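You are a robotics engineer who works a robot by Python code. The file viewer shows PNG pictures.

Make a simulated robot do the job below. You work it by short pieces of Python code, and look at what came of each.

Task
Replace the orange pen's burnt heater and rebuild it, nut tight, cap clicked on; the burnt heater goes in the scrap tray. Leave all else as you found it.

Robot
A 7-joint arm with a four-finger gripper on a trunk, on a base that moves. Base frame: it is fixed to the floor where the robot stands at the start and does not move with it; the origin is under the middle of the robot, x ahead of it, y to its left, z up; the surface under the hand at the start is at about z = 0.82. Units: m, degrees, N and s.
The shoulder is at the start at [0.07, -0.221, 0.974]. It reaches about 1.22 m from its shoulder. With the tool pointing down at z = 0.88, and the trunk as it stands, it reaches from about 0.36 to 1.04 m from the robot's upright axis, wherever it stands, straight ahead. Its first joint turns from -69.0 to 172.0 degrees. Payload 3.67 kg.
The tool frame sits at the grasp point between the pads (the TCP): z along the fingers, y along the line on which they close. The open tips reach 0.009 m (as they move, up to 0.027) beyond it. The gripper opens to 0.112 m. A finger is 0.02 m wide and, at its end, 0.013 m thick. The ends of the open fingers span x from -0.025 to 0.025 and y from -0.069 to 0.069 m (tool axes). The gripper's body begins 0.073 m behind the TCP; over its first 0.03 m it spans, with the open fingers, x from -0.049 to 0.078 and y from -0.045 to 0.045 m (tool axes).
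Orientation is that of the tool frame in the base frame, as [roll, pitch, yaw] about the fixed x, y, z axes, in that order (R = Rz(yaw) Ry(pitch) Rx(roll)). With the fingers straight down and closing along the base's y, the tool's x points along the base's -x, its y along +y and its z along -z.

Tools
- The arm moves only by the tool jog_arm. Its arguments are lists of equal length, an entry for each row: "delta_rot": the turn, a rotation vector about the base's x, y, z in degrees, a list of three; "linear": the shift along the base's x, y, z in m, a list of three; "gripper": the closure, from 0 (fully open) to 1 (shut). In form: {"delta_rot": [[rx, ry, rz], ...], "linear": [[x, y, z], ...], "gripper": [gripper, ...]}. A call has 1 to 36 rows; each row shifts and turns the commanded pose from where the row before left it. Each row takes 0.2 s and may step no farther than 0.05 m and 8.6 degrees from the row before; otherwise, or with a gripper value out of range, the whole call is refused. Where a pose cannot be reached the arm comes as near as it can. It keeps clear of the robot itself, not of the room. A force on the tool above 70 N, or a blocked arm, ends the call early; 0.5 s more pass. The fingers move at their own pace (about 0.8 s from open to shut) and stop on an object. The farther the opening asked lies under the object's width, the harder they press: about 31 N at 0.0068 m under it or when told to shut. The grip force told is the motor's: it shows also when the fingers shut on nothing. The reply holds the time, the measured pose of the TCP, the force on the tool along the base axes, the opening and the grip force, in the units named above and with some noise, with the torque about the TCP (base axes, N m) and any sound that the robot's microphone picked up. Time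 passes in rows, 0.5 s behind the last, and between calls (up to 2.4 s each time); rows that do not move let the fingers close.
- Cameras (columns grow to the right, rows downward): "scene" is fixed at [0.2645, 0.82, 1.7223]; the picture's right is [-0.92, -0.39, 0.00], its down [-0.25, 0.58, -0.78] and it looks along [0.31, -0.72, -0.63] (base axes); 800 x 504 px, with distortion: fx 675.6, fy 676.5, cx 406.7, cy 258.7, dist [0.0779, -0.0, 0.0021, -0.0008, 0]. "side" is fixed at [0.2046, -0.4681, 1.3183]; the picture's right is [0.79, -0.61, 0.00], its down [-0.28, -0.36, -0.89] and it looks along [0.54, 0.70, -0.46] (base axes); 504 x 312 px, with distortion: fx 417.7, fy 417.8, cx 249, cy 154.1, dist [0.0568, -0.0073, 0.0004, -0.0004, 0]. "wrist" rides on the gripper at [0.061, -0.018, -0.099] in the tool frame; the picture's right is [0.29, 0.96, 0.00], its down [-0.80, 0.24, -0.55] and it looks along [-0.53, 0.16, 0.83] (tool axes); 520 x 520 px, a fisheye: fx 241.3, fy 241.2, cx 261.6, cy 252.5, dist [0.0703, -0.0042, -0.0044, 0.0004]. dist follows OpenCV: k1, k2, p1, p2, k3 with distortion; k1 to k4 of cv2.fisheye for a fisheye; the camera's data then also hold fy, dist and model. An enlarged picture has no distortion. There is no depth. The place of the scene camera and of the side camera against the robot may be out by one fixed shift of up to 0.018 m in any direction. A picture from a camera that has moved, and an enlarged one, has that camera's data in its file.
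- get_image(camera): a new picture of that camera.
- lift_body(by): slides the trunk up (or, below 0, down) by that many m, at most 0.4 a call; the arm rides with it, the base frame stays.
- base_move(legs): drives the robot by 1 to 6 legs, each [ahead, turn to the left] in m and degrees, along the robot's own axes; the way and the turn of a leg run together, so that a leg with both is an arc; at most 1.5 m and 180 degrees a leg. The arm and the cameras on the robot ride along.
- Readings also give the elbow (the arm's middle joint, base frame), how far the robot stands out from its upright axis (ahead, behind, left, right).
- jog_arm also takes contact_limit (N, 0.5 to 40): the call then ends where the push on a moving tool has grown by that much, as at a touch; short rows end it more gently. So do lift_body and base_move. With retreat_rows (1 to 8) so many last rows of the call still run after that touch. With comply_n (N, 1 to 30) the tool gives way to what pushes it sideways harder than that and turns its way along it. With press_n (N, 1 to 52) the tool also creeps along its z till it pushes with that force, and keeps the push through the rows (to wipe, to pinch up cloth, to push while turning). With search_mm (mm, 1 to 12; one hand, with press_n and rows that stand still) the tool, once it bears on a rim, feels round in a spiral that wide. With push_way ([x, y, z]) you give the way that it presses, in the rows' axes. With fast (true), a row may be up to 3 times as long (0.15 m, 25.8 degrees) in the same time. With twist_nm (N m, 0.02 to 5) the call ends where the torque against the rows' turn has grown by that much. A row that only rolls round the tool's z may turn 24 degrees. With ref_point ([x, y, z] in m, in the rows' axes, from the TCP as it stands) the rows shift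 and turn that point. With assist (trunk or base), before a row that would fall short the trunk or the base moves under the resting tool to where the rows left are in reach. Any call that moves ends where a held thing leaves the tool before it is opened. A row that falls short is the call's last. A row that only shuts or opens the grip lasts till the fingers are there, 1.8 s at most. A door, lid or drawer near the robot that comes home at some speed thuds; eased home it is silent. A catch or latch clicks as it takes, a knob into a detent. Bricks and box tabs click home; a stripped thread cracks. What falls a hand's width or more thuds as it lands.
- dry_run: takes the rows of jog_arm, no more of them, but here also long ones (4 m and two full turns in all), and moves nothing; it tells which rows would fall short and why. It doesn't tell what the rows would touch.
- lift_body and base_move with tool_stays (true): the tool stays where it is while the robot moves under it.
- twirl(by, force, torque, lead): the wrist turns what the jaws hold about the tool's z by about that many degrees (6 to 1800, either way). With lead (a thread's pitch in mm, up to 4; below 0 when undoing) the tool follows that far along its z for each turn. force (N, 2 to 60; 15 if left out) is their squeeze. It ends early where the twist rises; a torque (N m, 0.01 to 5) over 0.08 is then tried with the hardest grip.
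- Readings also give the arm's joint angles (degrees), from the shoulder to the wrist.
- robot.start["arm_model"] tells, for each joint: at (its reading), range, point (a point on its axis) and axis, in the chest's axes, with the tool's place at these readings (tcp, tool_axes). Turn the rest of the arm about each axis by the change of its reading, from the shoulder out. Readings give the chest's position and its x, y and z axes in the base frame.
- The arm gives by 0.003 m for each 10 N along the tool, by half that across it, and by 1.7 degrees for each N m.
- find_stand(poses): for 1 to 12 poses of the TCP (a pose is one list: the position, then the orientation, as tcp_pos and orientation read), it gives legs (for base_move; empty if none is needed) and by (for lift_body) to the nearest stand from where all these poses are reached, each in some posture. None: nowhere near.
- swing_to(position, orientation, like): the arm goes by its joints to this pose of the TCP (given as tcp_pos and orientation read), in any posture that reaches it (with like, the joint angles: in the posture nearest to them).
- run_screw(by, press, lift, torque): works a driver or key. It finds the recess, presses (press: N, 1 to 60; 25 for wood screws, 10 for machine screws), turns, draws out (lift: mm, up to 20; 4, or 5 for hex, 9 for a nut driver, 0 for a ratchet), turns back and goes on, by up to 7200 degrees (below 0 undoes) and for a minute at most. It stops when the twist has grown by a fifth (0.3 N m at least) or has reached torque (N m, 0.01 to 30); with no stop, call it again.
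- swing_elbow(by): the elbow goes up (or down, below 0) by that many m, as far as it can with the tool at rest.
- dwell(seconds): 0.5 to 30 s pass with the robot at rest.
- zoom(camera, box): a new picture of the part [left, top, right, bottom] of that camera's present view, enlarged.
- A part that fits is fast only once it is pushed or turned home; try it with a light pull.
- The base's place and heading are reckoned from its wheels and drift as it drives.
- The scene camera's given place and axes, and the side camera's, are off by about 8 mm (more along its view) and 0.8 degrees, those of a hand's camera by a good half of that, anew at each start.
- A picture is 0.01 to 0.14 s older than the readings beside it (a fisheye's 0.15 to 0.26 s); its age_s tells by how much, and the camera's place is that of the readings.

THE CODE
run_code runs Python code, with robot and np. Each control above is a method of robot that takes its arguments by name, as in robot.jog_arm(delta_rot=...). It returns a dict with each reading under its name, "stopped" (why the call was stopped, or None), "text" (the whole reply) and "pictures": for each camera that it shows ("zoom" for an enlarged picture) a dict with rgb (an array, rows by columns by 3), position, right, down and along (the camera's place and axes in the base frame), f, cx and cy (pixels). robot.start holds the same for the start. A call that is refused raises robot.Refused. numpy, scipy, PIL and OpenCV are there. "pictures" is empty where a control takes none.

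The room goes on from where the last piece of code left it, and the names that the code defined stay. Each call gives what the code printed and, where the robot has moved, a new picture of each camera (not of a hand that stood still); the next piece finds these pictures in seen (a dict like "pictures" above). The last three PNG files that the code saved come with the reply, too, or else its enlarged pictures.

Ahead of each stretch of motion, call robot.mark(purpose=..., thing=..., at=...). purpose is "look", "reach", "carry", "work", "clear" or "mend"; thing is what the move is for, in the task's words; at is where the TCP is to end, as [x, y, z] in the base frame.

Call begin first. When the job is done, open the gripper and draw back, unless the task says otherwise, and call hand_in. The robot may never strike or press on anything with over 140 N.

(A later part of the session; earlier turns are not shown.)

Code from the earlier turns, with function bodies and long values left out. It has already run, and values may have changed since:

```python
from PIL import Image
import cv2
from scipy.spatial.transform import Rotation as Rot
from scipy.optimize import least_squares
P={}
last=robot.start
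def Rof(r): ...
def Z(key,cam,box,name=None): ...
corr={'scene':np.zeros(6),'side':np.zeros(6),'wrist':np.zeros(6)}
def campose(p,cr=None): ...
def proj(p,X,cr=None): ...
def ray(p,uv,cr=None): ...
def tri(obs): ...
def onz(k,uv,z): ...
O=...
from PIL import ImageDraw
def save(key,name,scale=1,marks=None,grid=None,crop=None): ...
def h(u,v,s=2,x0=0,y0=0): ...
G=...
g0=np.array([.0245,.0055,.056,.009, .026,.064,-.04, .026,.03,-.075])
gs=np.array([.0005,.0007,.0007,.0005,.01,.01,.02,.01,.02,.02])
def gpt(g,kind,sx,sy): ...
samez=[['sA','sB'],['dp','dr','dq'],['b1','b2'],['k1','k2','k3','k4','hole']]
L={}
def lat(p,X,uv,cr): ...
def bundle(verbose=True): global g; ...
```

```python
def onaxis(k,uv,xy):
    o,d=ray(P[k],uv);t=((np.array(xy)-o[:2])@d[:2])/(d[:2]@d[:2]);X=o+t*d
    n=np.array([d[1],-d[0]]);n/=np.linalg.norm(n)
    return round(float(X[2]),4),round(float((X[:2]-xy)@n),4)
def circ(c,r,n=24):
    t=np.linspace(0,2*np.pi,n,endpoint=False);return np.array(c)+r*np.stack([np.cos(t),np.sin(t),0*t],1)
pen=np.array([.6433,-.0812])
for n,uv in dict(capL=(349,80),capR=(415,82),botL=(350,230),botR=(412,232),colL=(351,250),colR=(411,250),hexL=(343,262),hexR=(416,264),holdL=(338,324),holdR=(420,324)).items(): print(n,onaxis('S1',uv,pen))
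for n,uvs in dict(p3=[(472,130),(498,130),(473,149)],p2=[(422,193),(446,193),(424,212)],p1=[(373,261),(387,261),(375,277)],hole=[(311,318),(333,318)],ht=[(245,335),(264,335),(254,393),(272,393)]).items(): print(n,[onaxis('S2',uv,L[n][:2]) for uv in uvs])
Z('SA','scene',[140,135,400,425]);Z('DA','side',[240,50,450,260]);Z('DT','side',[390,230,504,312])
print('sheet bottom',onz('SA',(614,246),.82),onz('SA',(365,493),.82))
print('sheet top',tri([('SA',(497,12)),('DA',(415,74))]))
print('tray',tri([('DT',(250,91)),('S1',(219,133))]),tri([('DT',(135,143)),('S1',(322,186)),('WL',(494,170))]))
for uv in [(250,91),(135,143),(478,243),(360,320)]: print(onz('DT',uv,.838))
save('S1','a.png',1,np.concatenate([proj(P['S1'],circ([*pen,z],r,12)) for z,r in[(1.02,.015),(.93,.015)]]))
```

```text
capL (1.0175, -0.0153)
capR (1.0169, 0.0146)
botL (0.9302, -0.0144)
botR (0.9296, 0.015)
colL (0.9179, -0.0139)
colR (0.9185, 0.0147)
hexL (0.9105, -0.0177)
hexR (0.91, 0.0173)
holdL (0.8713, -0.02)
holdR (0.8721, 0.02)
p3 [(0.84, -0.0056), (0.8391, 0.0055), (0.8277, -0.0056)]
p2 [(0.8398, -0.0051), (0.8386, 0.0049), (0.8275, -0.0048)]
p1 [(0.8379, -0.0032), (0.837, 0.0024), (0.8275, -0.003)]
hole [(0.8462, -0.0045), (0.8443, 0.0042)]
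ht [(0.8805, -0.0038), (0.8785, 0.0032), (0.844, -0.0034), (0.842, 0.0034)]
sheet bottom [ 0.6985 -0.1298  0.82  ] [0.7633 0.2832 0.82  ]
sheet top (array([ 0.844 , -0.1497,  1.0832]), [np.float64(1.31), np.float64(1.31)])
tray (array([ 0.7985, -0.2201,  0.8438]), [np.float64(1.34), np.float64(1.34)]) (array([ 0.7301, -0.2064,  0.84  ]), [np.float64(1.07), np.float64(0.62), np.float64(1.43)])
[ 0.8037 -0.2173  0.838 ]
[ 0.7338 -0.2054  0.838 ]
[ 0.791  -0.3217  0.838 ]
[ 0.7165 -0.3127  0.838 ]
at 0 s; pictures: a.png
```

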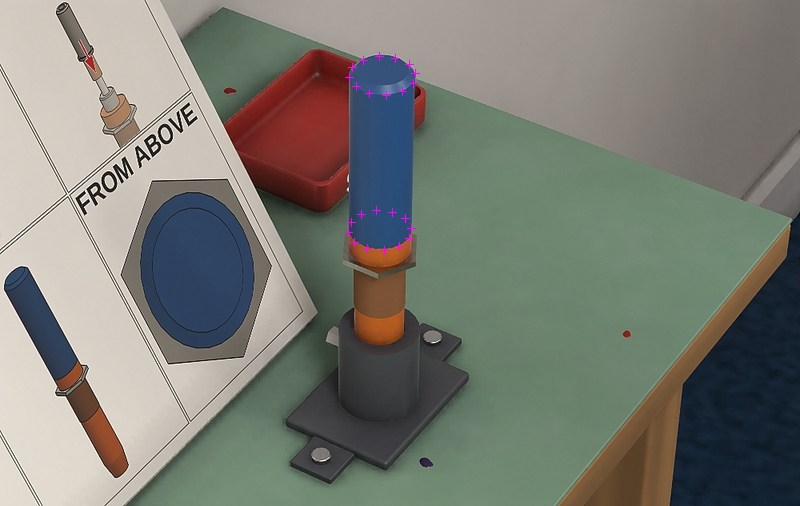

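```python
from scipy.spatial.transform import Slerp
Rdown=np.diag([-1.,1,-1])
def Ryaw(a): return Rot.from_euler('z',a,degrees=True).as_matrix()@Rdown
YAW=83.6;RW=Ryaw(YAW)
def clo(w): return float(np.clip(1-w/.112,0,1))
grip=0.0
def plan(pts,R=None,g=None,v=.03,rspan=(0,1),gspan=(0,1),rad=.03,n=None,p0=None):
    p0=np.array(last['tcp_pos']) if p0 is None else np.array(p0);R0=Rof(last)
    W=[p0]+[np.array(p,float) for p in pts];path=[W[0]]
    for i in range(1,len(W)-1):
        a,b,c=W[i-1:i+2];la,lc=np.linalg.norm(a-b),np.linalg.norm(c-b)
        r=min(rad,la*(.5 if i>1 else 1),lc*(.5 if i<len(W)-2 else 1))
        s,e=b+(a-b)/la*r,b+(c-b)/lc*r
        path+=[(1-t)**2*s+2*t*(1-t)*b+t*t*e for t in np.linspace(0,1,12)]
    path.append(W[-1]);path=np.array(path)
    s=np.r_[0,np.cumsum(np.linalg.norm(np.diff(path,axis=0),axis=1)+1e-12)]
    rv=Rot.from_matrix(R@R0.T).as_rotvec(degrees=True) if R is not None else np.zeros(3)
    N=n or max(1,int(np.ceil(s[-1]/v)))
    while True:
        t=(np.arange(N)+.5)/N;w=np.minimum(1,np.minimum(t,1-t)/.25+.15);u=np.r_[0,np.cumsum(w)]/w.sum()
        Q=np.stack([np.interp(u*s[-1],s,path[:,k]) for k in range(3)],1)
        ur=np.clip((u-rspan[0])/(rspan[1]-rspan[0]),0,1)
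        lin=np.diff(Q,axis=0);dr=np.diff(ur)[:,None]*rv
        if np.linalg.norm(lin,axis=1).max()<=min(v*1.05,.049) and np.linalg.norm(dr,axis=1).max()<=8.4: break
        N+=1
    g1=grip if g is None else g
    gg=grip+(g1-grip)*np.clip((u[1:]-gspan[0])/(gspan[1]-gspan[0]),0,1)
    return dict(delta_rot=dr.tolist(),linear=lin.tolist(),gripper=[float(np.clip(x,0,1)) for x in gg])
LOG=[]
def rep(r,full=False):
    global last
    last=r;LOG.append({k:v for k,v in r.items() if k!='pictures'})
    skip=('pictures','text','elbow','stands out','chest axes','trunk travel left (down, up)','robot x, y, heading','chest position','joint angles')
    print(r['text'] if full else {k:v for k,v in r.items() if k not in skip})
    return r
def jog(rows,full=False,**kw):
    global grip
    r=robot.jog_arm(**rows,**kw);grip=rows['gripper'][-1];return rep(r,full)
def go(pts,R=None,g=None,v=.03,rspan=(0,1),gspan=(0,1),rad=.03,n=None,**kw):
    return jog(plan(pts,R,g,v,rspan,gspan,rad,n),**kw)
def still(n,g=None): return dict(delta_rot=[[0,0,0]]*n,linear=[[0,0,0]]*n,gripper=[grip if g is None else g]*n)
def steps(d,n,g=None): return dict(delta_rot=[[0,0,0]]*n,linear=[(np.array(d,float)/n).tolist()]*n,gripper=[grip if g is None else g]*n)
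def cat(*rs): return {k:sum([list(r[k]) for r in rs],[]) for k in rs[0]}
rows=plan([[*pen,1.06]],RW,clo(.06))
pts=np.array([[*pen,1.06],[*pen,.955],[*pen,1.12],[.60,-.2,1.0],[.6,-.2,.89],[.63,.14,1.05],[.627,.138,.853],[.646,.311,.885],[.646,.311,1.0],[.76,-.25,1.0],[.76,-.25,.89]])
r2=dict(delta_rot=[[0,0,0]]*(len(pts)-1),linear=np.diff(pts,axis=0).tolist(),gripper=[.5]*(len(pts)-1))
print(len(rows['linear']));print(robot.dry_run(**cat(rows,r2))['text'])
print(onz('S1',(792,221),.82),onz('S1',(556,503),.82))
```

```text
13
every row is in reach
[ 0.4954 -0.3065  0.82  ] [ 0.5367 -0.0504  0.82  ]
at 0 s; pictures: scene, wrist, side
```

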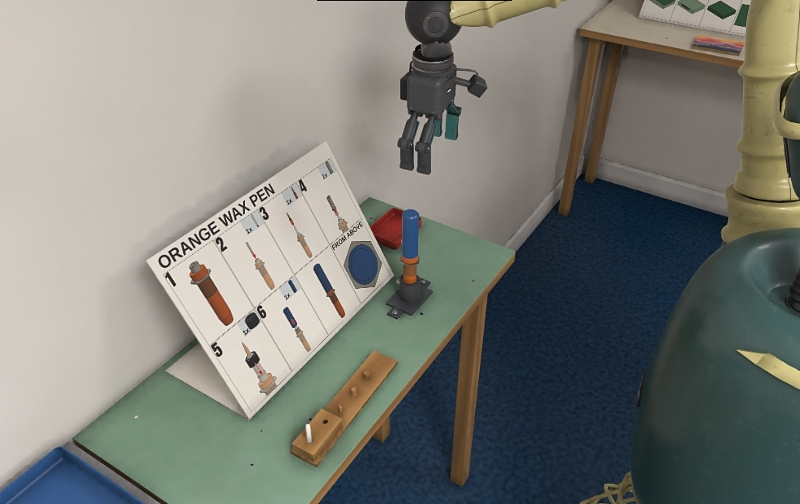

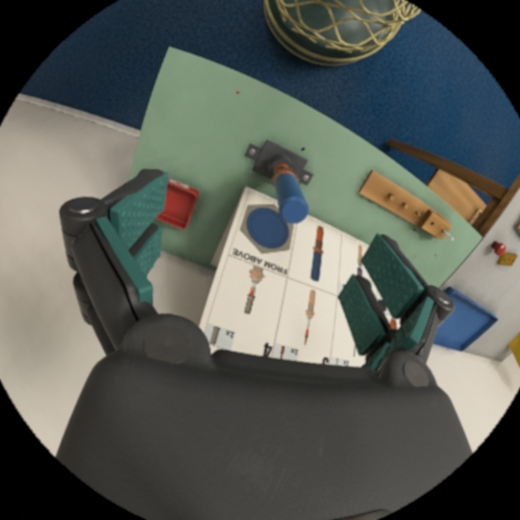

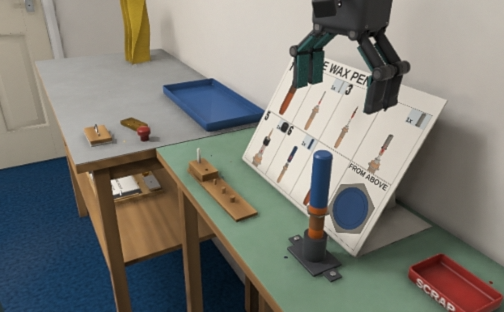

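```python
RAW={c:dict(robot.start['pictures'][c]) for c in('scene','side','wrist')}
def rawpx(cam,X):
    p=dict(robot.get_image(camera='wrist')['pictures']['wrist']) if cam=='wrist' else RAW[cam]
    p['cam']=cam;o,Rc=campose(p);q=((np.array(X)-o)@Rc).reshape(1,1,3)
    K=np.array([[p['f'],0,p['cx']],[0,p['fy'],p['cy']],[0,0,1]]);z=np.zeros(3)
    if cam=='wrist': return cv2.fisheye.projectPoints(q,z,z,K,np.array(p['dist'],float))[0].ravel()
    return cv2.projectPoints(q,z,z,K,np.array(p['dist'],float))[0].ravel()
SZ={'scene':(800,504),'side':(504,312),'wrist':(520,520)}
def ZX(key,cam,X,mag=6):
    u,v=rawpx(cam,X);W,H=SZ[cam];a,b=W/mag/2,H/mag/2
    u=np.clip(u,a,W-a);v=np.clip(v,b,H-b)
    return Z(key,cam,[u-a,v-b,u+a,v+b])
for n in['p1','p2','p3','ht']:
    X=L[n]-[0,0,.015 if n=='ht' else 0]
    ZX('s0'+n,'scene',X,10);ZX('d0'+n,'side',X,8)
ZX('s0cap','scene',[*pen,.97],7);ZX('d0cap','side',[*pen,.97],4)
robot.mark(purpose='reach',thing='cap',at=[*pen,1.005])
go([[*pen,1.085],[*pen,1.06]],RW,clo(.06),full=True)
ZX('W3','wrist',[*pen,.825],3.5);ZX('W4','wrist',[.632,.19,.84],4);ZX('W5','wrist',L['cap'],3)
save('W3','a.png',2);save('W4','b.png',2);save('W5','c.png',2,proj(P['W5'],circ([*pen,1.02],.0148)))
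for k in['W3','W4','W5']: print(k,{n:np.round(2*proj(P[k],X)).tolist() for n,X in L.items() if (abs(proj(P[k],X)-260)<260).all()})
```

```text
time_s: 3.1
tcp_pos: [0.6427, -0.082, 1.0612]
orientation: [-179.8, -0.1, -96.2]
wrist_force: [-0.3, 0.8, 0.2]
ft_torque: [0.0, 0.01, -0.01]
gripper_width: 0.0611
finger_force: 0.0
joint angles: [154.5, 23.1, 41.1, 105.4, -35.5, -72.0, -37.4]
elbow: [0.3038, -0.4004, 1.4045]
joints allow a turn about the tool's z of: [170.0, -160.0]
trunk travel left (down, up): [-0.422, 0.418]
robot x, y, heading: [-0.0008, -0.0013, -0.1]
stands out: [0.705, 0.28, 0.3, 0.495]
chest position: [-0.0011, 0.0003, 0.9745]
chest axes: [[1.0, 0.0, -0.0001], [0.0, 1.0, 0.0003], [0.0001, -0.0003, 1.0]]
W3 {'sA': [448.0, 799.0], 'sB': [603.0, 339.0], 'dp': [650.0, 739.0], 'cap': [532.0, 967.0]}
W4 {'p3': [590.0, 329.0], 'p2': [549.0, 440.0], 'p1': [512.0, 543.0], 'hole': [475.0, 656.0], 'ht': [427.0, 860.0], 'b1': [763.0, 127.0], 'b2': [559.0, 78.0], 'k1': [561.0, 628.0], 'k2': [419.0, 601.0], 'k3': [494.0, 789.0], 'k4': [365.0, 766.0], 'dr': [149.0, 630.0], 'dq': [214.0, 756.0]}
W5 {'sA': [438.0, 393.0], 'dp': [626.0, 337.0], 'cap': [515.0, 549.0], 'p3': [429.0, 912.0], 'p2': [399.0, 995.0], 'b1': [557.0, 763.0], 'b2': [407.0, 727.0]}
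at 3 s; pictures: scene, wrist, side, a.png, b.png, c.png
```

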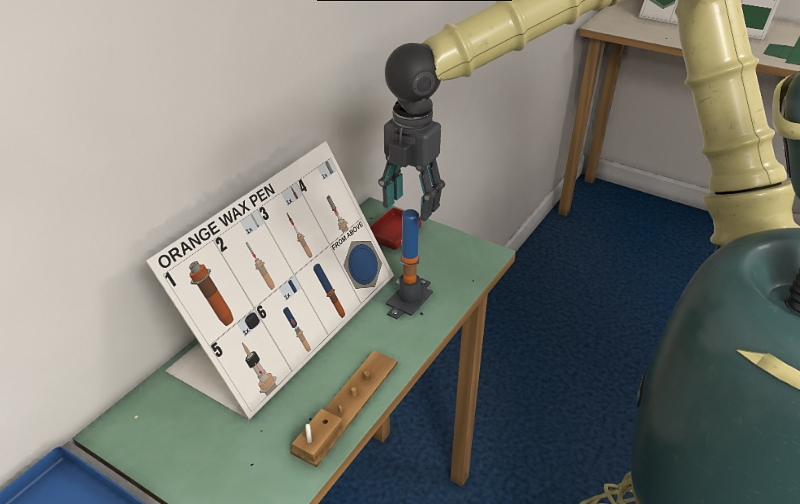

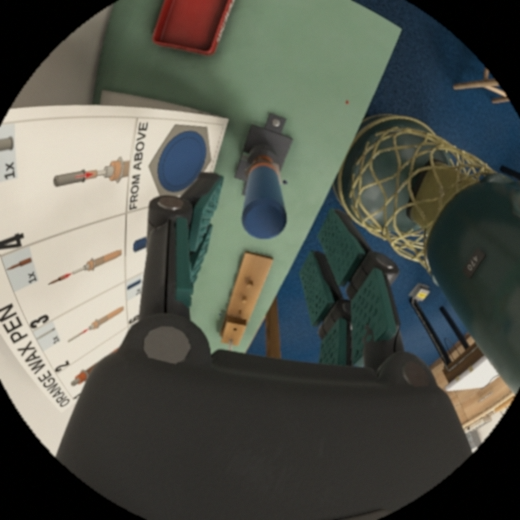

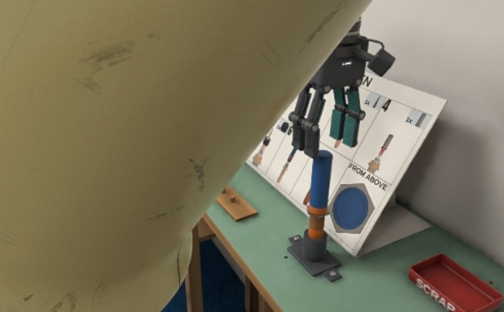

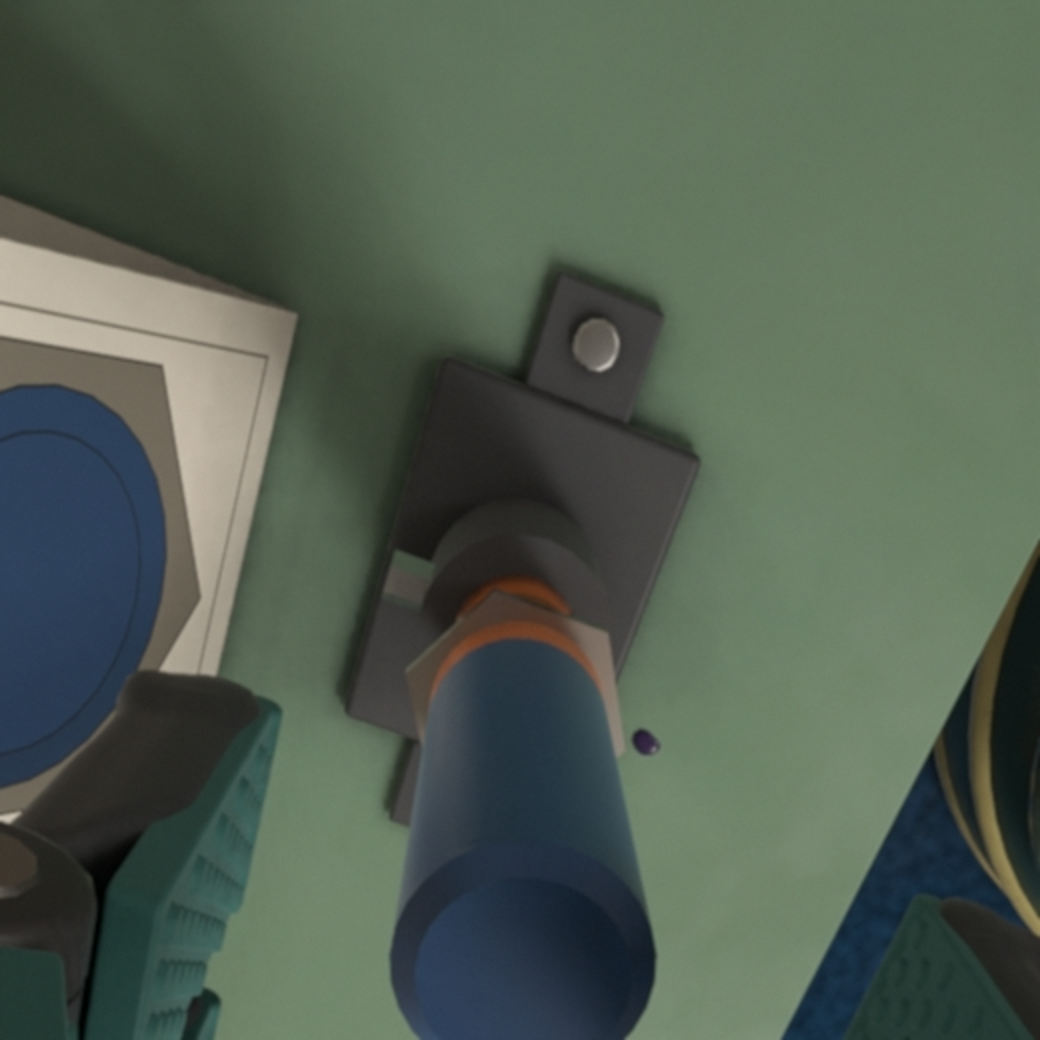

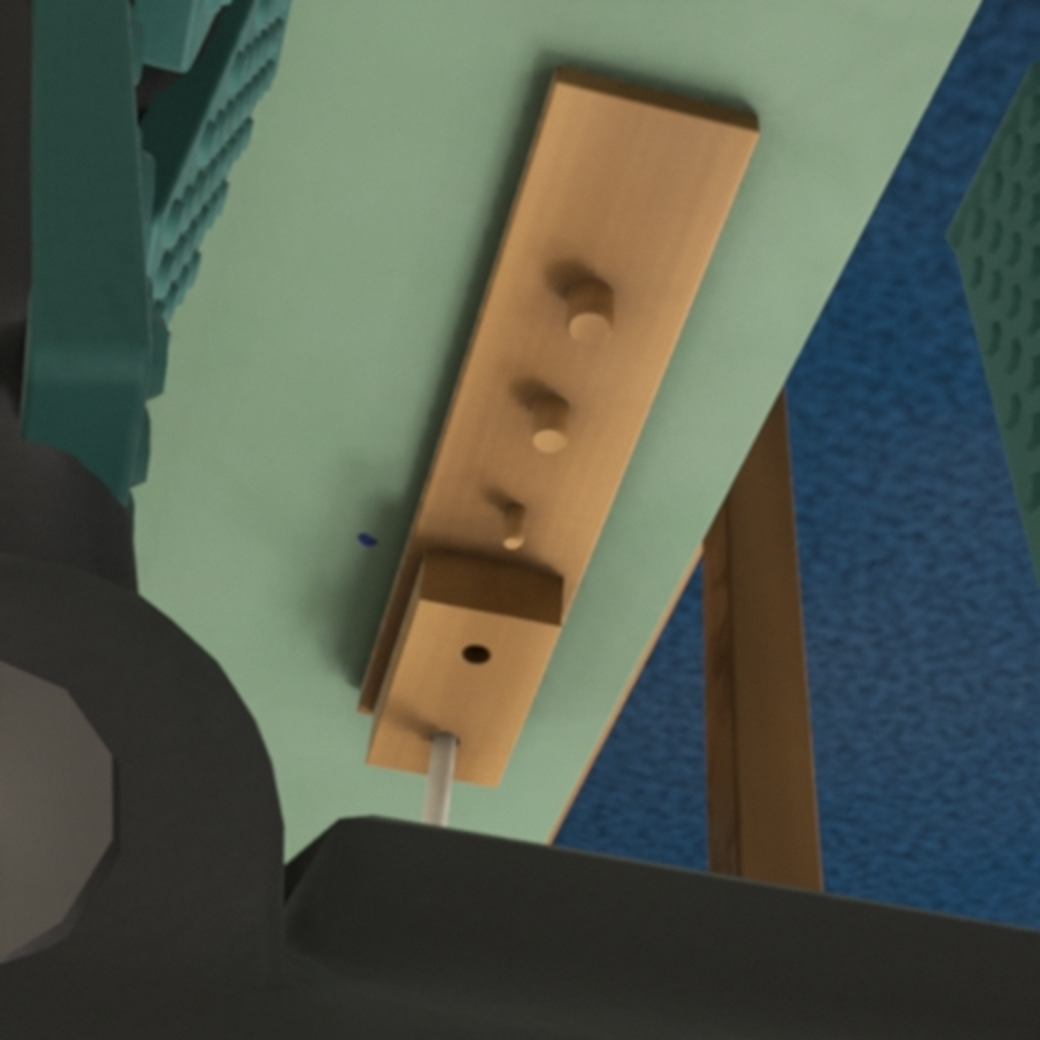

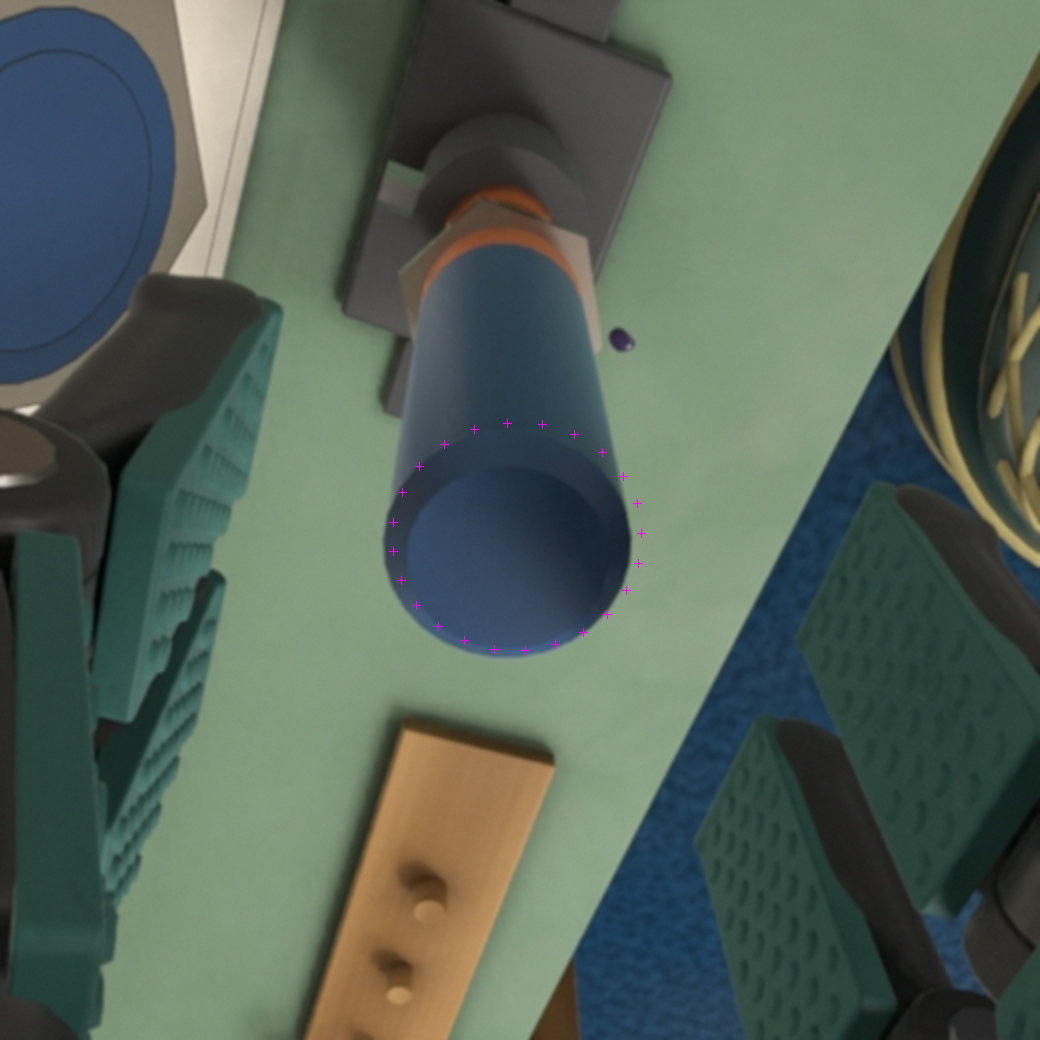

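```python
for k in['W1','W3']:
    p=P[k];print((p['position']-p['tcp'])@p['R'],p['along']@p['R'],p['right']@p['R'])
O['sB'].append(('W3',h(596,345)));O['dp'].append(('W3',h(646,742)));O['cap'].append(('W5',h(505,559)))
for n,uv in dict(p3=(589,327),p2=(549,440),p1=(513,543),hole=(476,654),b1=(760,131),b2=(556,81),k1=(560,626),k2=(420,599),k3=(497,787),k4=(367,763)).items(): O[n].append(('W4',h(*uv)))
bundle()
ZX('s1','scene',[*pen,1.05],6);ZX('d1','side',[*pen,1.05],3.5)
def tipz(w): return -.077+np.sqrt(.0553**2-(w/2+.0129-.0281)**2)+.0487
def gpts(p):
    w=p['w'];t=tipz(w)
    q=[[x,s*w/2,t] for x in(-.025,-.005,.005,.025) for s in(-1,1)]+[[x,s*(w/2+.0129),t-.0487] for x in(-.0258,.0258) for s in(-1,1)]+[[x,s*.0281,-.077] for x in(-.0252,.0252) for s in(-1,1)]
    return p['tcp']+np.array(q)@p['R'].T
save('s1','a.png',2,proj(P['s1'],gpts(P['s1'])),crop=(150,0,650,506));save('d1','b.png',3,proj(P['d1'],gpts(P['d1'])),crop=(100,0,420,312));save('W5','c.png',2,proj(P['W5'],gpts(P['W5'])))
```

```text
[ 0.0621 -0.0182 -0.1   ] [-0.5289  0.1608  0.8333] [ 0.2898  0.9571 -0.0008]
[ 0.0608 -0.0187 -0.0988] [-0.5312  0.1591  0.8322] [0.2871 0.9579 0.0001]
35.301656602487114 {'scene': array([ 0.0034,  0.004 , -0.0043, -0.009 , -0.004 , -0.0125]), 'side': array([-0.0038,  0.002 ,  0.0007,  0.0022,  0.0019,  0.0013]), 'wrist': array([-0.0034, -0.002 , -0.0035,  0.0007,  0.0017,  0.0034])} [ 0.0253  0.005   0.0568  0.009   0.0263  0.0697 -0.0405  0.0258  0.0284 -0.0781]
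sA [ 0.6518 -0.0284  0.8212] sd [0.38 0.62 2.24] [0.07, 0.21, 0.21]
sB [ 0.6358 -0.1321  0.8212] sd [0.41 0.4  2.25] [0.07, 1.1, 0.2, 0.43]
dp [ 0.6048 -0.0505  0.8154] sd [0.46 0.44 2.26] [0.04, 0.56, 0.09, 0.34]
cap [ 0.644  -0.0804  1.021 ] sd [0.37 0.38 1.04] [0.27, 0.95, 0.32, 0.79]
p3 [0.6267 0.1413 0.8356] sd [0.5  1.66 2.09] [0.22, 0.22, 0.27, 0.19]
p2 [0.631  0.1813 0.8353] sd [0.56 1.92 2.1 ] [0.29, 0.11, 0.53, 0.14]
p1 [0.6354 0.2212 0.8357] sd [0.64 2.18 2.09] [0.45, 0.53, 0.31, 0.19]
hole [0.6402 0.2615 0.8415] sd [0.68 2.43 2.05] [0.23, 0.09, 0.1, 0.25]
ht [0.645  0.3012 0.8793] sd [0.76 2.7  1.85] [0.19, 0.16, 0.13]
b1 [0.5951 0.0839 0.8224] sd [0.57 1.32 2.18] [0.44, 0.95, 0.43, 0.62]
b2 [0.6445 0.0788 0.8224] sd [0.45 1.26 2.18] [0.53, 0.29, 0.54, 0.4]
k1 [0.6183 0.2457 0.8415] sd [0.68 2.33 2.05] [0.0, 0.3, 0.6, 0.16]
k2 [0.6578 0.2416 0.8415] sd [0.67 2.32 2.05] [0.26, 0.8, 0.66, 0.2]
k3 [0.6271 0.3213 0.8415] sd [0.79 2.82 2.05] [0.24, 0.16, 0.48, 0.61]
k4 [0.6661 0.317  0.8415] sd [0.8  2.8  2.06] [0.12, 0.92, 0.78, 0.43]
dr [0.7358 0.3008 0.8154] sd [1.   2.68 2.28] [0.29, 0.52, 0.32]
dq [0.7146 0.3588 0.8154] sd [0.98 3.04 2.27] [0.18, 0.34, 0.29]
[0.14, 0.29, 0.18, 0.19, 0.2, 0.28, 0.06, 0.16, 0.07, 0.3, 0.11, 0.17, 0.16, 0.51, 0.42, 0.19, 0.25, 0.21, 0.11, 0.05, 0.08, 0.14, 0.08, 0.16, 0.08]
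at 3 s; pictures: a.png, b.png, c.png
```

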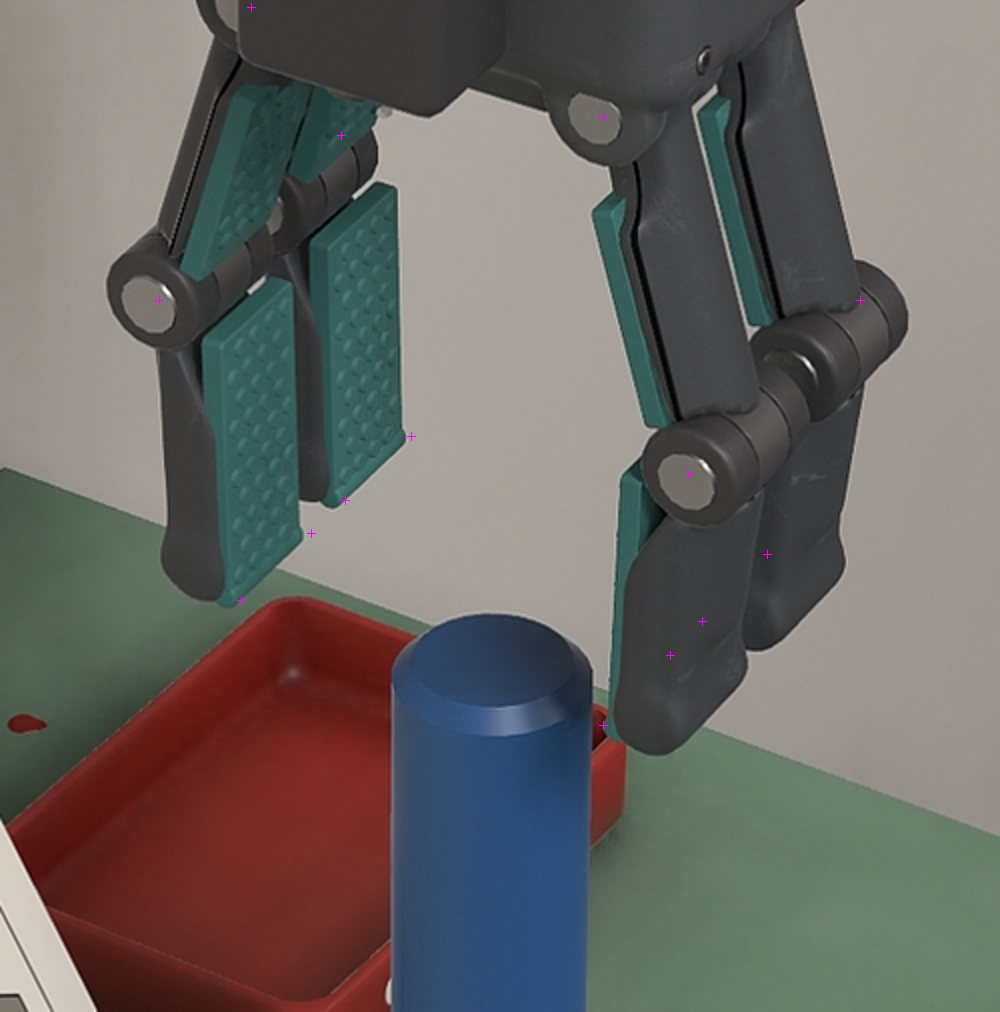

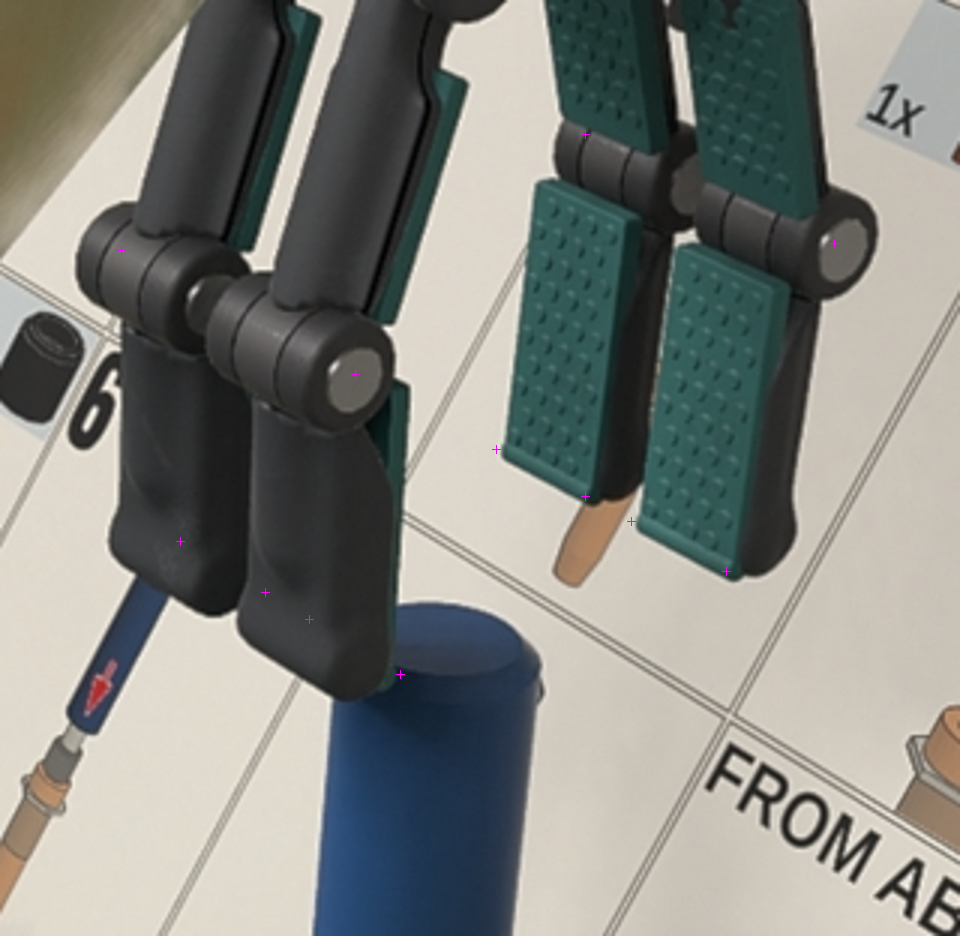

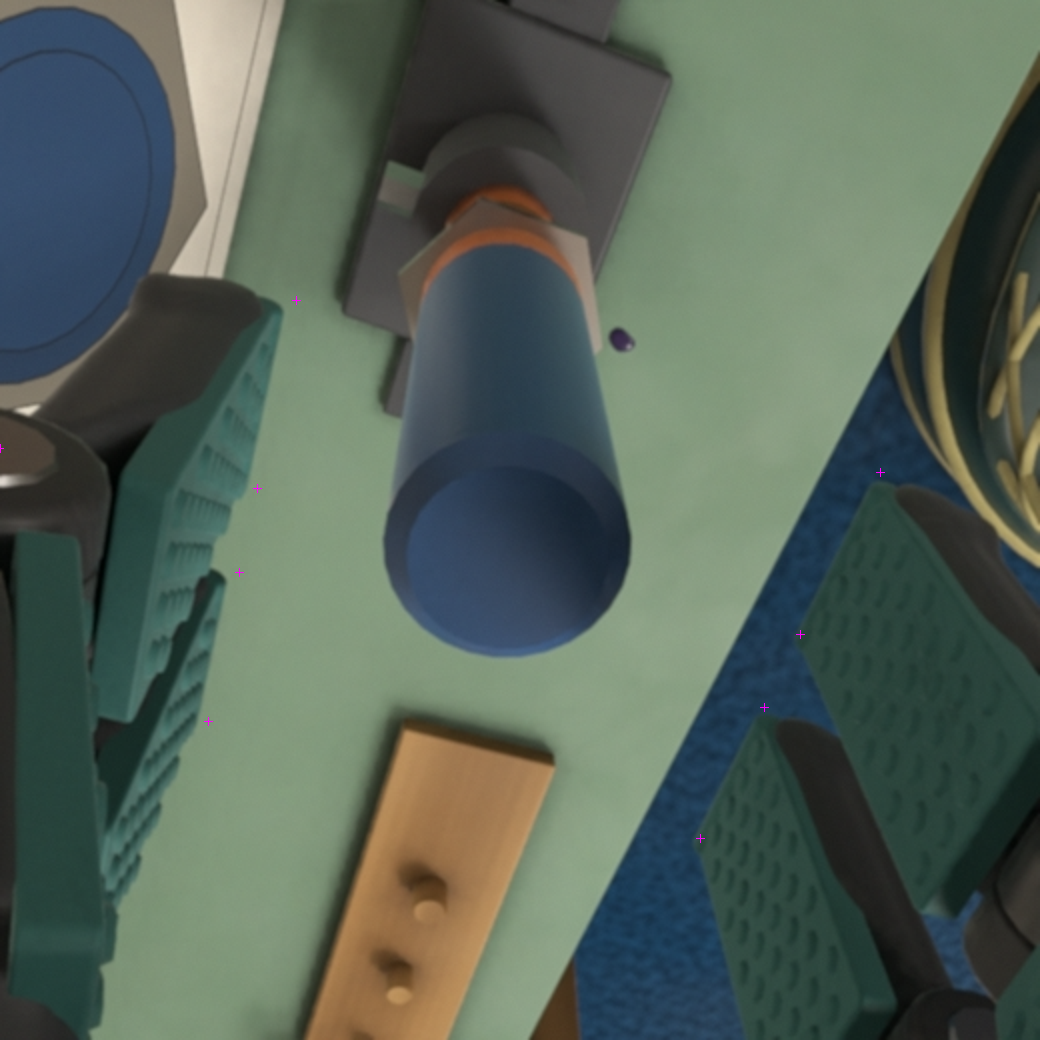

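```python
ph=np.radians(16.76);th=np.radians(33.6)
RTC=np.stack([[np.sin(ph),np.cos(ph),0],[-np.cos(th)*np.cos(ph),np.cos(th)*np.sin(ph),-np.sin(th)],[-np.sin(th)*np.cos(ph),np.sin(th)*np.sin(ph),np.cos(th)]],1)
TTC=np.array([.0611,-.0184,-.099])
def vpose(p):
    Rc=np.stack([p['right'],p['down'],p['along']],1);u,s,vt=np.linalg.svd(Rc);R=u@vt@RTC.T
    return np.array(p['position'])-R@TTC,R
def now():
    return vpose(robot.get_image(camera='wrist')['pictures']['wrist'])
t0,R0=vpose(P['W1']);t1,R1=vpose(P['W3'])
print(t0,Rot.from_matrix(R0).as_euler('xyz',degrees=True),t1,Rot.from_matrix(R1).as_euler('xyz',degrees=True))
for k,p in P.items(): p['tcp'],p['R']=(t1,R1) if p['w']<.1 else (t0,R0)
def rep(r,full=False):
    global last
    r=dict(r);r['raw_pos']=r['tcp_pos'];r['raw_ori']=r['orientation']
    t,R=now();r['tcp_pos']=np.round(t,5).tolist();r['orientation']=np.round(Rot.from_matrix(R).as_euler('xyz',degrees=True),3).tolist()
    last=r;LOG.append({k:v for k,v in r.items() if k!='pictures'})
    skip=('pictures','text','elbow','stands out','chest axes','trunk travel left (down, up)','robot x, y, heading','chest position','joint angles',"joints allow a turn about the tool's z of")
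    print({k:v for k,v in r.items() if k not in skip})
    if full: print(r['text'])
    return r
LOG.clear();rep(last)
# second pose, pins and pad corners (left side y-, right y+)
G2=[('s1','j',-1,-1,h(148,299,2,150)),('s1','j',-1,1,h(686,482,2,150)),('s1','u',-1,1,h(595,119,2,150)),
('s1','o',-1,-1,h(231,606,2,150)),('s1','i',-1,-1,h(303,538,2,150)),('s1','i',1,-1,h(334,507,2,150)),('s1','o',1,-1,h(405,440,2,150)),
('d1','j',1,1,h(353,380,3,100)),('d1','j',1,-1,h(843,247,3,100)),('d1','o',-1,-1,h(503,456,3,100)),('d1','i',-1,-1,h(592,504,3,100)),('d1','i',1,-1,h(638,528,3,100)),('d1','o',1,-1,h(734,580,3,100)),
('W5','o',1,-1,h(282,308)),('W5','i',1,-1,h(245,497)),('W5','i',-1,-1,h(226,577)),('W5','o',1,1,h(876,482)),('W5','i',1,1,h(796,641)),('W5','i',-1,1,h(760,716)),('W5','o',-1,1,h(695,845))]
GA=[(k,kind,sx,sy,uv,0) for k,kind,sx,sy,uv in G]+[(*x,1) for x in G2]
def bundle(verbose=True):
    global gp,vo
    names=list(O);nf=1+max(x[5] for x in GA)
    ws=[[P[x[0]]['w'] for x in GA if x[5]==i][0] for i in range(nf)]
    gp0=np.r_[[.0249,.005,.0258,.0252,.0281,-.077,.0553,.0487,.0129],np.repeat(ws,2)/2]
    gps=np.r_[[.0003,.0005,.002,.002,.003,.003,.003,.003,.002],np.ones(2*nf)*.001]
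    ng=len(gp0)
    x0=np.concatenate([corr['scene'],corr['side'],corr['wrist'],np.zeros(6),gp0]+[L.get(n,tri(O[n])[0]) for n in names]);b=24+ng
    def un(x): return {'scene':x[:6],'side':x[6:12],'wrist':x[12:18]},x[18:24],x[24:b],{n:x[b+3*i:b+3+3*i] for i,n in enumerate(names)}
    def gq(g,kind,sx,sy,i):
        hw=g[9+2*i+(sy>0)];zj=g[5]+np.sqrt(g[6]**2-(hw+g[8]-g[4])**2)
        return np.array({'o':[sx*g[0],sy*hw,zj+g[7]],'i':[sx*g[1],sy*hw,zj+g[7]],'j':[sx*g[2],sy*(hw+g[8]),zj],'u':[sx*g[3],sy*g[4],g[5]]}[kind])
    def gres(cr,vo,g):
        dR=Rot.from_rotvec(vo[3:]).as_matrix()
        return [lat(P[k],P[k]['tcp']+P[k]['R']@(vo[:3]+dR@gq(g,kind,sx,sy,i)),uv,cr) for k,kind,sx,sy,uv,i in GA]
    def res(x):
        cr,vo,g,X=un(x);r=[x[:3]/.012,x[3:6]/.012,x[6:9]/.012,x[9:12]/.012,x[12:15]/.004,x[15:18]/.007,vo[:3]/.0005,vo[3:]/.002,(g-gp0)/gps]
        for n in names:
            for k,uv in O[n]: r.append(lat(P[k],X[n],uv,cr)/(.0007 if n[0] in'bk' else .0003))
        r+=[e/.0003 for e in gres(cr,vo,g)]
        for s in samez:
            z=np.array([X[n][2] for n in s]);r.append((z-z.mean())/.0002)
        r.append([(np.linalg.norm((X['hole']-X['p3'])[:2])-.12)/.0003,(gq(g,'o',1,1,0)[2]-.009)/.0005])
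        return np.concatenate(r)
    s=least_squares(res,x0,loss='soft_l1',x_scale=1e-3)
    cr,vo,gp,X=un(s.x);corr.update(cr);L.update(X)
    sd=np.sqrt(np.diag(np.linalg.inv(s.jac.T@s.jac)))
    if verbose:
        print(s.cost,cr,vo,gp)
        for i,n in enumerate(names): print(n,X[n],'sd',np.round(1e3*sd[b+3*i:b+3+3*i],2),[round(float(1e3*np.linalg.norm(lat(P[k],X[n],uv,cr))),2) for k,uv in O[n]])
        print([round(float(1e3*np.linalg.norm(e)),2) for e in gres(cr,vo,gp)])
O['cap']+=[('s1',h(492,661,2,150)),('d1',h(447,639,3,100))]
bundle()
```

```text
[ 0.6241 -0.1178  1.1395] [179.9685  -0.0511 179.9852] [ 0.6431 -0.0816  1.0611] [-179.8178   -0.0261  -96.2747]
{'stopped': None, 'time_s': 3.1, 'tcp_pos': [0.6431, -0.08163, 1.06111], 'orientation': [-179.818, -0.026, -96.275], 'wrist_force': [-0.3, 0.8, 0.2], 'ft_torque': [0.0, 0.01, -0.01], 'gripper_width': 0.0611, 'finger_force': 0.0, 'raw_pos': [0.6427, -0.082, 1.0612], 'raw_ori': [-179.8, -0.1, -96.2]}
42.79910227305775 {'scene': array([ 0.0064,  0.0029,  0.0031, -0.0088, -0.0059, -0.0125]), 'side': array([-0.0047,  0.0009,  0.0038,  0.0021,  0.003 , -0.0007]), 'wrist': array([-0.0022, -0.0025, -0.0033, -0.0011,  0.0008,  0.0013])} [ 0.0001  0.0004  0.      0.001  -0.0006  0.0003] [ 0.025   0.0049  0.0259  0.0256  0.0282 -0.0774  0.0555  0.049   0.0129  0.0561  0.0562  0.0309  0.0312]
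sA [ 0.6512 -0.0288  0.8237] sd [0.32 0.35 0.99] [0.06, 0.21, 0.26]
sB [ 0.6354 -0.1319  0.8237] sd [0.34 0.25 1.01] [0.11, 0.78, 0.32, 0.41]
dp [ 0.6046 -0.0509  0.8179] sd [0.29 0.26 0.98] [0.01, 0.3, 0.21, 0.36]
cap [ 0.6432 -0.0806  1.0226] sd [0.25 0.31 0.79] [0.13, 1.17, 0.36, 0.37, 0.32, 0.87]
p3 [0.626  0.1396 0.838 ] sd [0.56 0.7  0.98] [0.2, 0.32, 0.22, 0.36]
p2 [0.6303 0.1794 0.8377] sd [0.64 0.72 0.96] [0.23, 0.17, 0.48, 0.08]
p1 [0.6345 0.2189 0.8381] sd [0.74 0.8  0.95] [0.4, 0.53, 0.23, 0.23]
hole [0.6392 0.259  0.8439] sd [0.81 0.8  0.92] [0.17, 0.08, 0.18, 0.32]
ht [0.6439 0.2984 0.8813] sd [0.89 0.99 0.91] [0.14, 0.19, 0.16]
b1 [0.5947 0.0825 0.8248] sd [0.58 0.7  1.06] [0.47, 0.72, 0.47, 0.4]
b2 [0.6438 0.0776 0.8249] sd [0.6  0.66 1.06] [0.56, 0.55, 0.4, 0.26]
k1 [0.6175 0.2432 0.8439] sd [0.84 0.95 0.94] [0.09, 0.38, 0.49, 0.12]
k2 [0.6568 0.2393 0.8439] sd [0.87 0.97 0.94] [0.35, 0.78, 0.77, 0.23]
k3 [0.6261 0.3183 0.8439] sd [1.   1.11 0.94] [0.38, 0.22, 0.58, 0.66]
k4 [0.6649 0.3142 0.8439] sd [1.01 1.12 0.94] [0.09, 0.7, 1.06, 0.34]
dr [0.7343 0.2981 0.8179] sd [0.96 1.01 0.98] [0.38, 0.44, 0.17]
dq [0.7131 0.3556 0.8179] sd [1.04 1.11 0.98] [0.26, 0.24, 0.15]
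[0.12, 0.21, 0.21, 0.17, 0.19, 0.26, 0.02, 0.16, 0.05, 0.25, 0.05, 0.08, 0.15, 0.65, 0.26, 0.21, 0.16, 0.23, 0.16, 0.17, 0.13, 0.11, 0.09, 0.26, 0.39, 0.42, 0.28, 0.11, 0.02, 0.24, 0.24, 0.27, 0.36, 0.23, 0.19, 0.16, 0.22, 0.28, 0.36, 0.47, 0.25, 0.18, 0.21, 0.24, 0.09]
at 3 s; pictures: none, as the robot has not moved
```

```python
O['cap']=O['cap'][:-1]
pen=np.array([.6434,-.0805])
robot.mark(purpose='reach',thing='cap',at=[*pen,1.005])
r=jog(cat(plan([[*pen,1.005]],RW,clo(.042),v=.02),still(1,clo(.031)),still(1,clo(.02)),still(4,clo(.02))),full=True)
```

```text
{'stopped': None, 'time_s': 6.0, 'tcp_pos': [0.64362, -0.07905, 1.00629], 'orientation': [179.937, -0.118, -96.236], 'wrist_force': [2.4, 0.4, 3.0], 'mean force': [1.15, -0.21, 1.94], 'ft_torque': [-0.02, -0.12, 0.0], 'gripper_width': 0.0279, 'finger_force': 30.6, 'heard': 'pop', 'raw_pos': [0.6433, -0.0787, 1.0069], 'raw_ori': [179.9, -0.1, -96.4]}
time_s: 6.0
tcp_pos: [0.6433, -0.0787, 1.0069]
orientation: [179.9, -0.1, -96.4]
wrist_force: [2.4, 0.4, 3.0]
mean force: [1.15, -0.21, 1.94]
ft_torque: [-0.02, -0.12, 0.0]
gripper_width: 0.0279
finger_force: 30.6
joint angles: [151.8, 22.7, 39.9, 108.7, -38.0, -66.7, -35.5]
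elbow: [0.3243, -0.3998, 1.3934]
joints allow a turn about the tool's z of: [170.0, -160.0]
trunk travel left (down, up): [-0.422, 0.418]
robot x, y, heading: [-0.0008, -0.0013, -0.1]
stands out: [0.709, 0.28, 0.3, 0.492]
chest position: [-0.0011, 0.0003, 0.9746]
chest axes: [[1.0, 0.0, -0.0001], [0.0, 1.0, 0.0003], [0.0001, -0.0003, 1.0]]
heard: pop
at 6 s; pictures: scene, wrist, side
```

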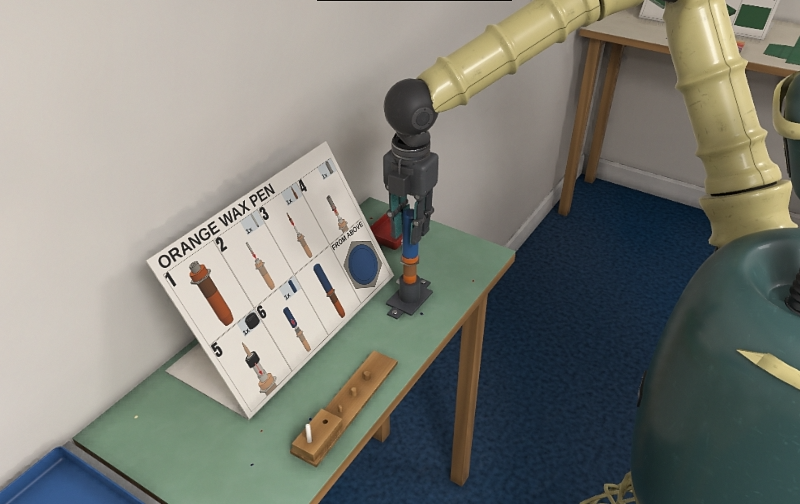

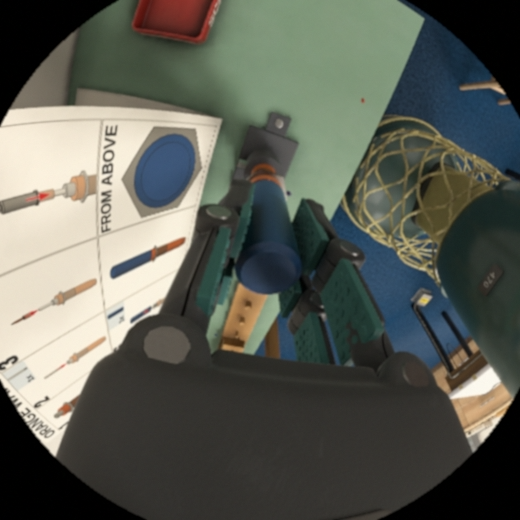

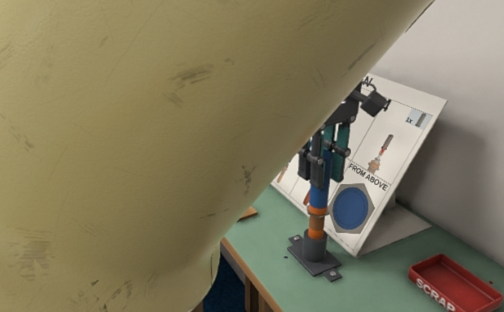

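```python
from scipy.ndimage import gaussian_filter1d
def nvec(k,xy):
    o,_=campose(P[k]);d=np.array(xy)-o[:2];d/=np.linalg.norm(d);return np.array([d[1],-d[0]])
def rect(k,xy,z0,z1,hw=.02,res=.0001):
    n=nvec(k,xy);s=np.arange(-hw,hw+res/2,res);z=np.arange(z1,z0-res/2,-res)
    S,ZZ=np.meshgrid(s,z);X=np.stack([xy[0]+S*n[0],xy[1]+S*n[1],ZZ],-1)
    uv=proj(P[k],X).astype('float32')
    return cv2.remap(np.asarray(P[k]['rgb']).astype('uint8'),uv[...,0],uv[...,1],cv2.INTER_CUBIC),s,z
def rview(keys,xy,z0,z1,name='a.png',hw=.02,res=None,gam=.8):
    res=res or (z1-z0)/800;ims=[]
    for k in keys:
        a,s,z=rect(k,xy,z0,z1,hw,res);a=(255*(a/255.)**gam).astype('uint8');im=Image.fromarray(a);d=ImageDraw.Draw(im)
        for zz in np.arange(np.ceil(z0*200)/200,z1,.005):
            y=(z1-zz)/res;d.line([0,y,8,y],fill=(255,255,0));d.text((10,y-5),'%.3f'%zz,fill=(255,255,0));d.line([hw/res-2,y,hw/res+2,y],fill=(255,0,255));d.line([hw/res,y-2,hw/res,y+2],fill=(255,0,255))
        for ss in np.arange(-np.floor(hw*200)/200,hw,.005):
            x=(ss+hw)/res;d.line([x,0,x,8],fill=(255,255,0))
        ims.append(np.asarray(im))
    Image.fromarray(np.concatenate(ims,1)).save(name)
def edges(k,xy,z0,z1,r,tol=.0025,c=0):
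    a,s,z=rect(k,xy,z0,z1,r+tol+abs(c)+.002,.00005);pr=a.astype(float).mean(0)
    gm=np.linalg.norm(gaussian_filter1d(pr,3,axis=0,order=1),axis=1);out=[]
    for sg in(-1,1):
        m=np.where(abs(s-c-sg*r)<=tol)[0];i=m[np.argmax(gm[m])];out.append((s[i],gm[i]))
    return (out[0][0]+out[1][0])/2,(out[1][0]-out[0][0]),out[0][1],out[1][1]
def axis(keys,xy,z0,z1,r,tol=.0025,v=True):
    A=np.array([nvec(k,xy) for k in keys]);e=np.array([edges(k,xy,z0,z1,r,tol) for k in keys])
    d=np.linalg.lstsq(A,e[:,0],rcond=None)[0]
    if v: print('z %.3f-%.3f'%(z0,z1),'xy',np.round(np.array(xy)+d,5).tolist(),'off mm',np.round(e[:,0]*1e3,2),'dia',np.round(e[:,1]*1e3,2),'str',np.round(e[:,2:].ravel(),1))
    return np.array(xy)+d
ZX('s2','scene',[*pen,.95],6);ZX('d2','side',[*pen,.95],4)
for ks in(['s0cap','d0cap'],['s2','d2']):
    for z in(.92,.935,.96,1.005): axis(ks,pen,z,z+.006,.0146)
rview(['s0cap','s2','d0cap','d2'],pen,.9,1.03)
for n,r_,z in[('p1',.0027,.831),('p2',.005,.831),('p3',.0055,.831),('ht',.0035,.85),('ht',.0035,.872)]:
    print(n,end=' ');axis(['s0'+n,'d0'+n],L[n][:2],z,z+.005,r_,.0012)
```

```text
z 0.920-0.926 xy [0.64307, -0.07999] off mm [ 0.1 -0.6] dia [29.9 29.7] str [5.5 3.6 3.2 4.7]
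z 0.935-0.941 xy [0.64298, -0.0799] off mm [ 0.15 -0.72] dia [29.8  30.05] str [ 4.   6.4  4.9 15.7]
z 0.960-0.966 xy [0.64303, -0.07996] off mm [ 0.13 -0.65] dia [29.85 30.  ] str [11.3  5.8 17.6 17.9]
z 1.005-1.011 xy [0.64306, -0.08003] off mm [ 0.13 -0.57] dia [30.05 29.95] str [12.6  8.5 17.9 16.2]
z 0.920-0.926 xy [0.64293, -0.08011] off mm [ 0.28 -0.6 ] dia [29.65 29.7 ] str [3.8 3.6 3.1 4.8]
z 0.935-0.941 xy [0.64231, -0.07992] off mm [ 0.78 -1.15] dia [29.65 30.2 ] str [ 2.9  4.8  5.1 17.9]
z 0.960-0.966 xy [0.64202, -0.08044] off mm [ 1.25 -0.95] dia [30.9 30. ] str [11.3  1.1 18.5 17.7]
z 1.005-1.011 xy [0.64461, -0.07908] off mm [-1.67 -0.27] dia [27.55 29.45] str [6.2 1.5 3.9 4.9]
p1 z 0.831-0.836 xy [0.63445, 0.21944] off mm [-0.23 -0.3 ] dia [5.65 5.9 ] str [2.3 3.5 7.6 2.2]
p2 z 0.831-0.836 xy [0.63011, 0.17987] off mm [-0.13 -0.4 ] dia [ 9.95 10.  ] str [5.  2.4 2.2 4.2]
p3 z 0.831-0.836 xy [0.62576, 0.13994] off mm [ 0.1 -0.4] dia [12.  11.6] str [6.  0.9 1.5 4.4]
ht z 0.850-0.855 xy [0.64379, 0.29902] off mm [-0.28 -0.43] dia [7.05 7.15] str [16.8 17.3 11.8  2.3]
ht z 0.872-0.877 xy [0.64383, 0.29893] off mm [-0.25 -0.35] dia [7.  7.2] str [16.  18.5 11.7  1.7]
at 6 s; pictures: a.png
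```

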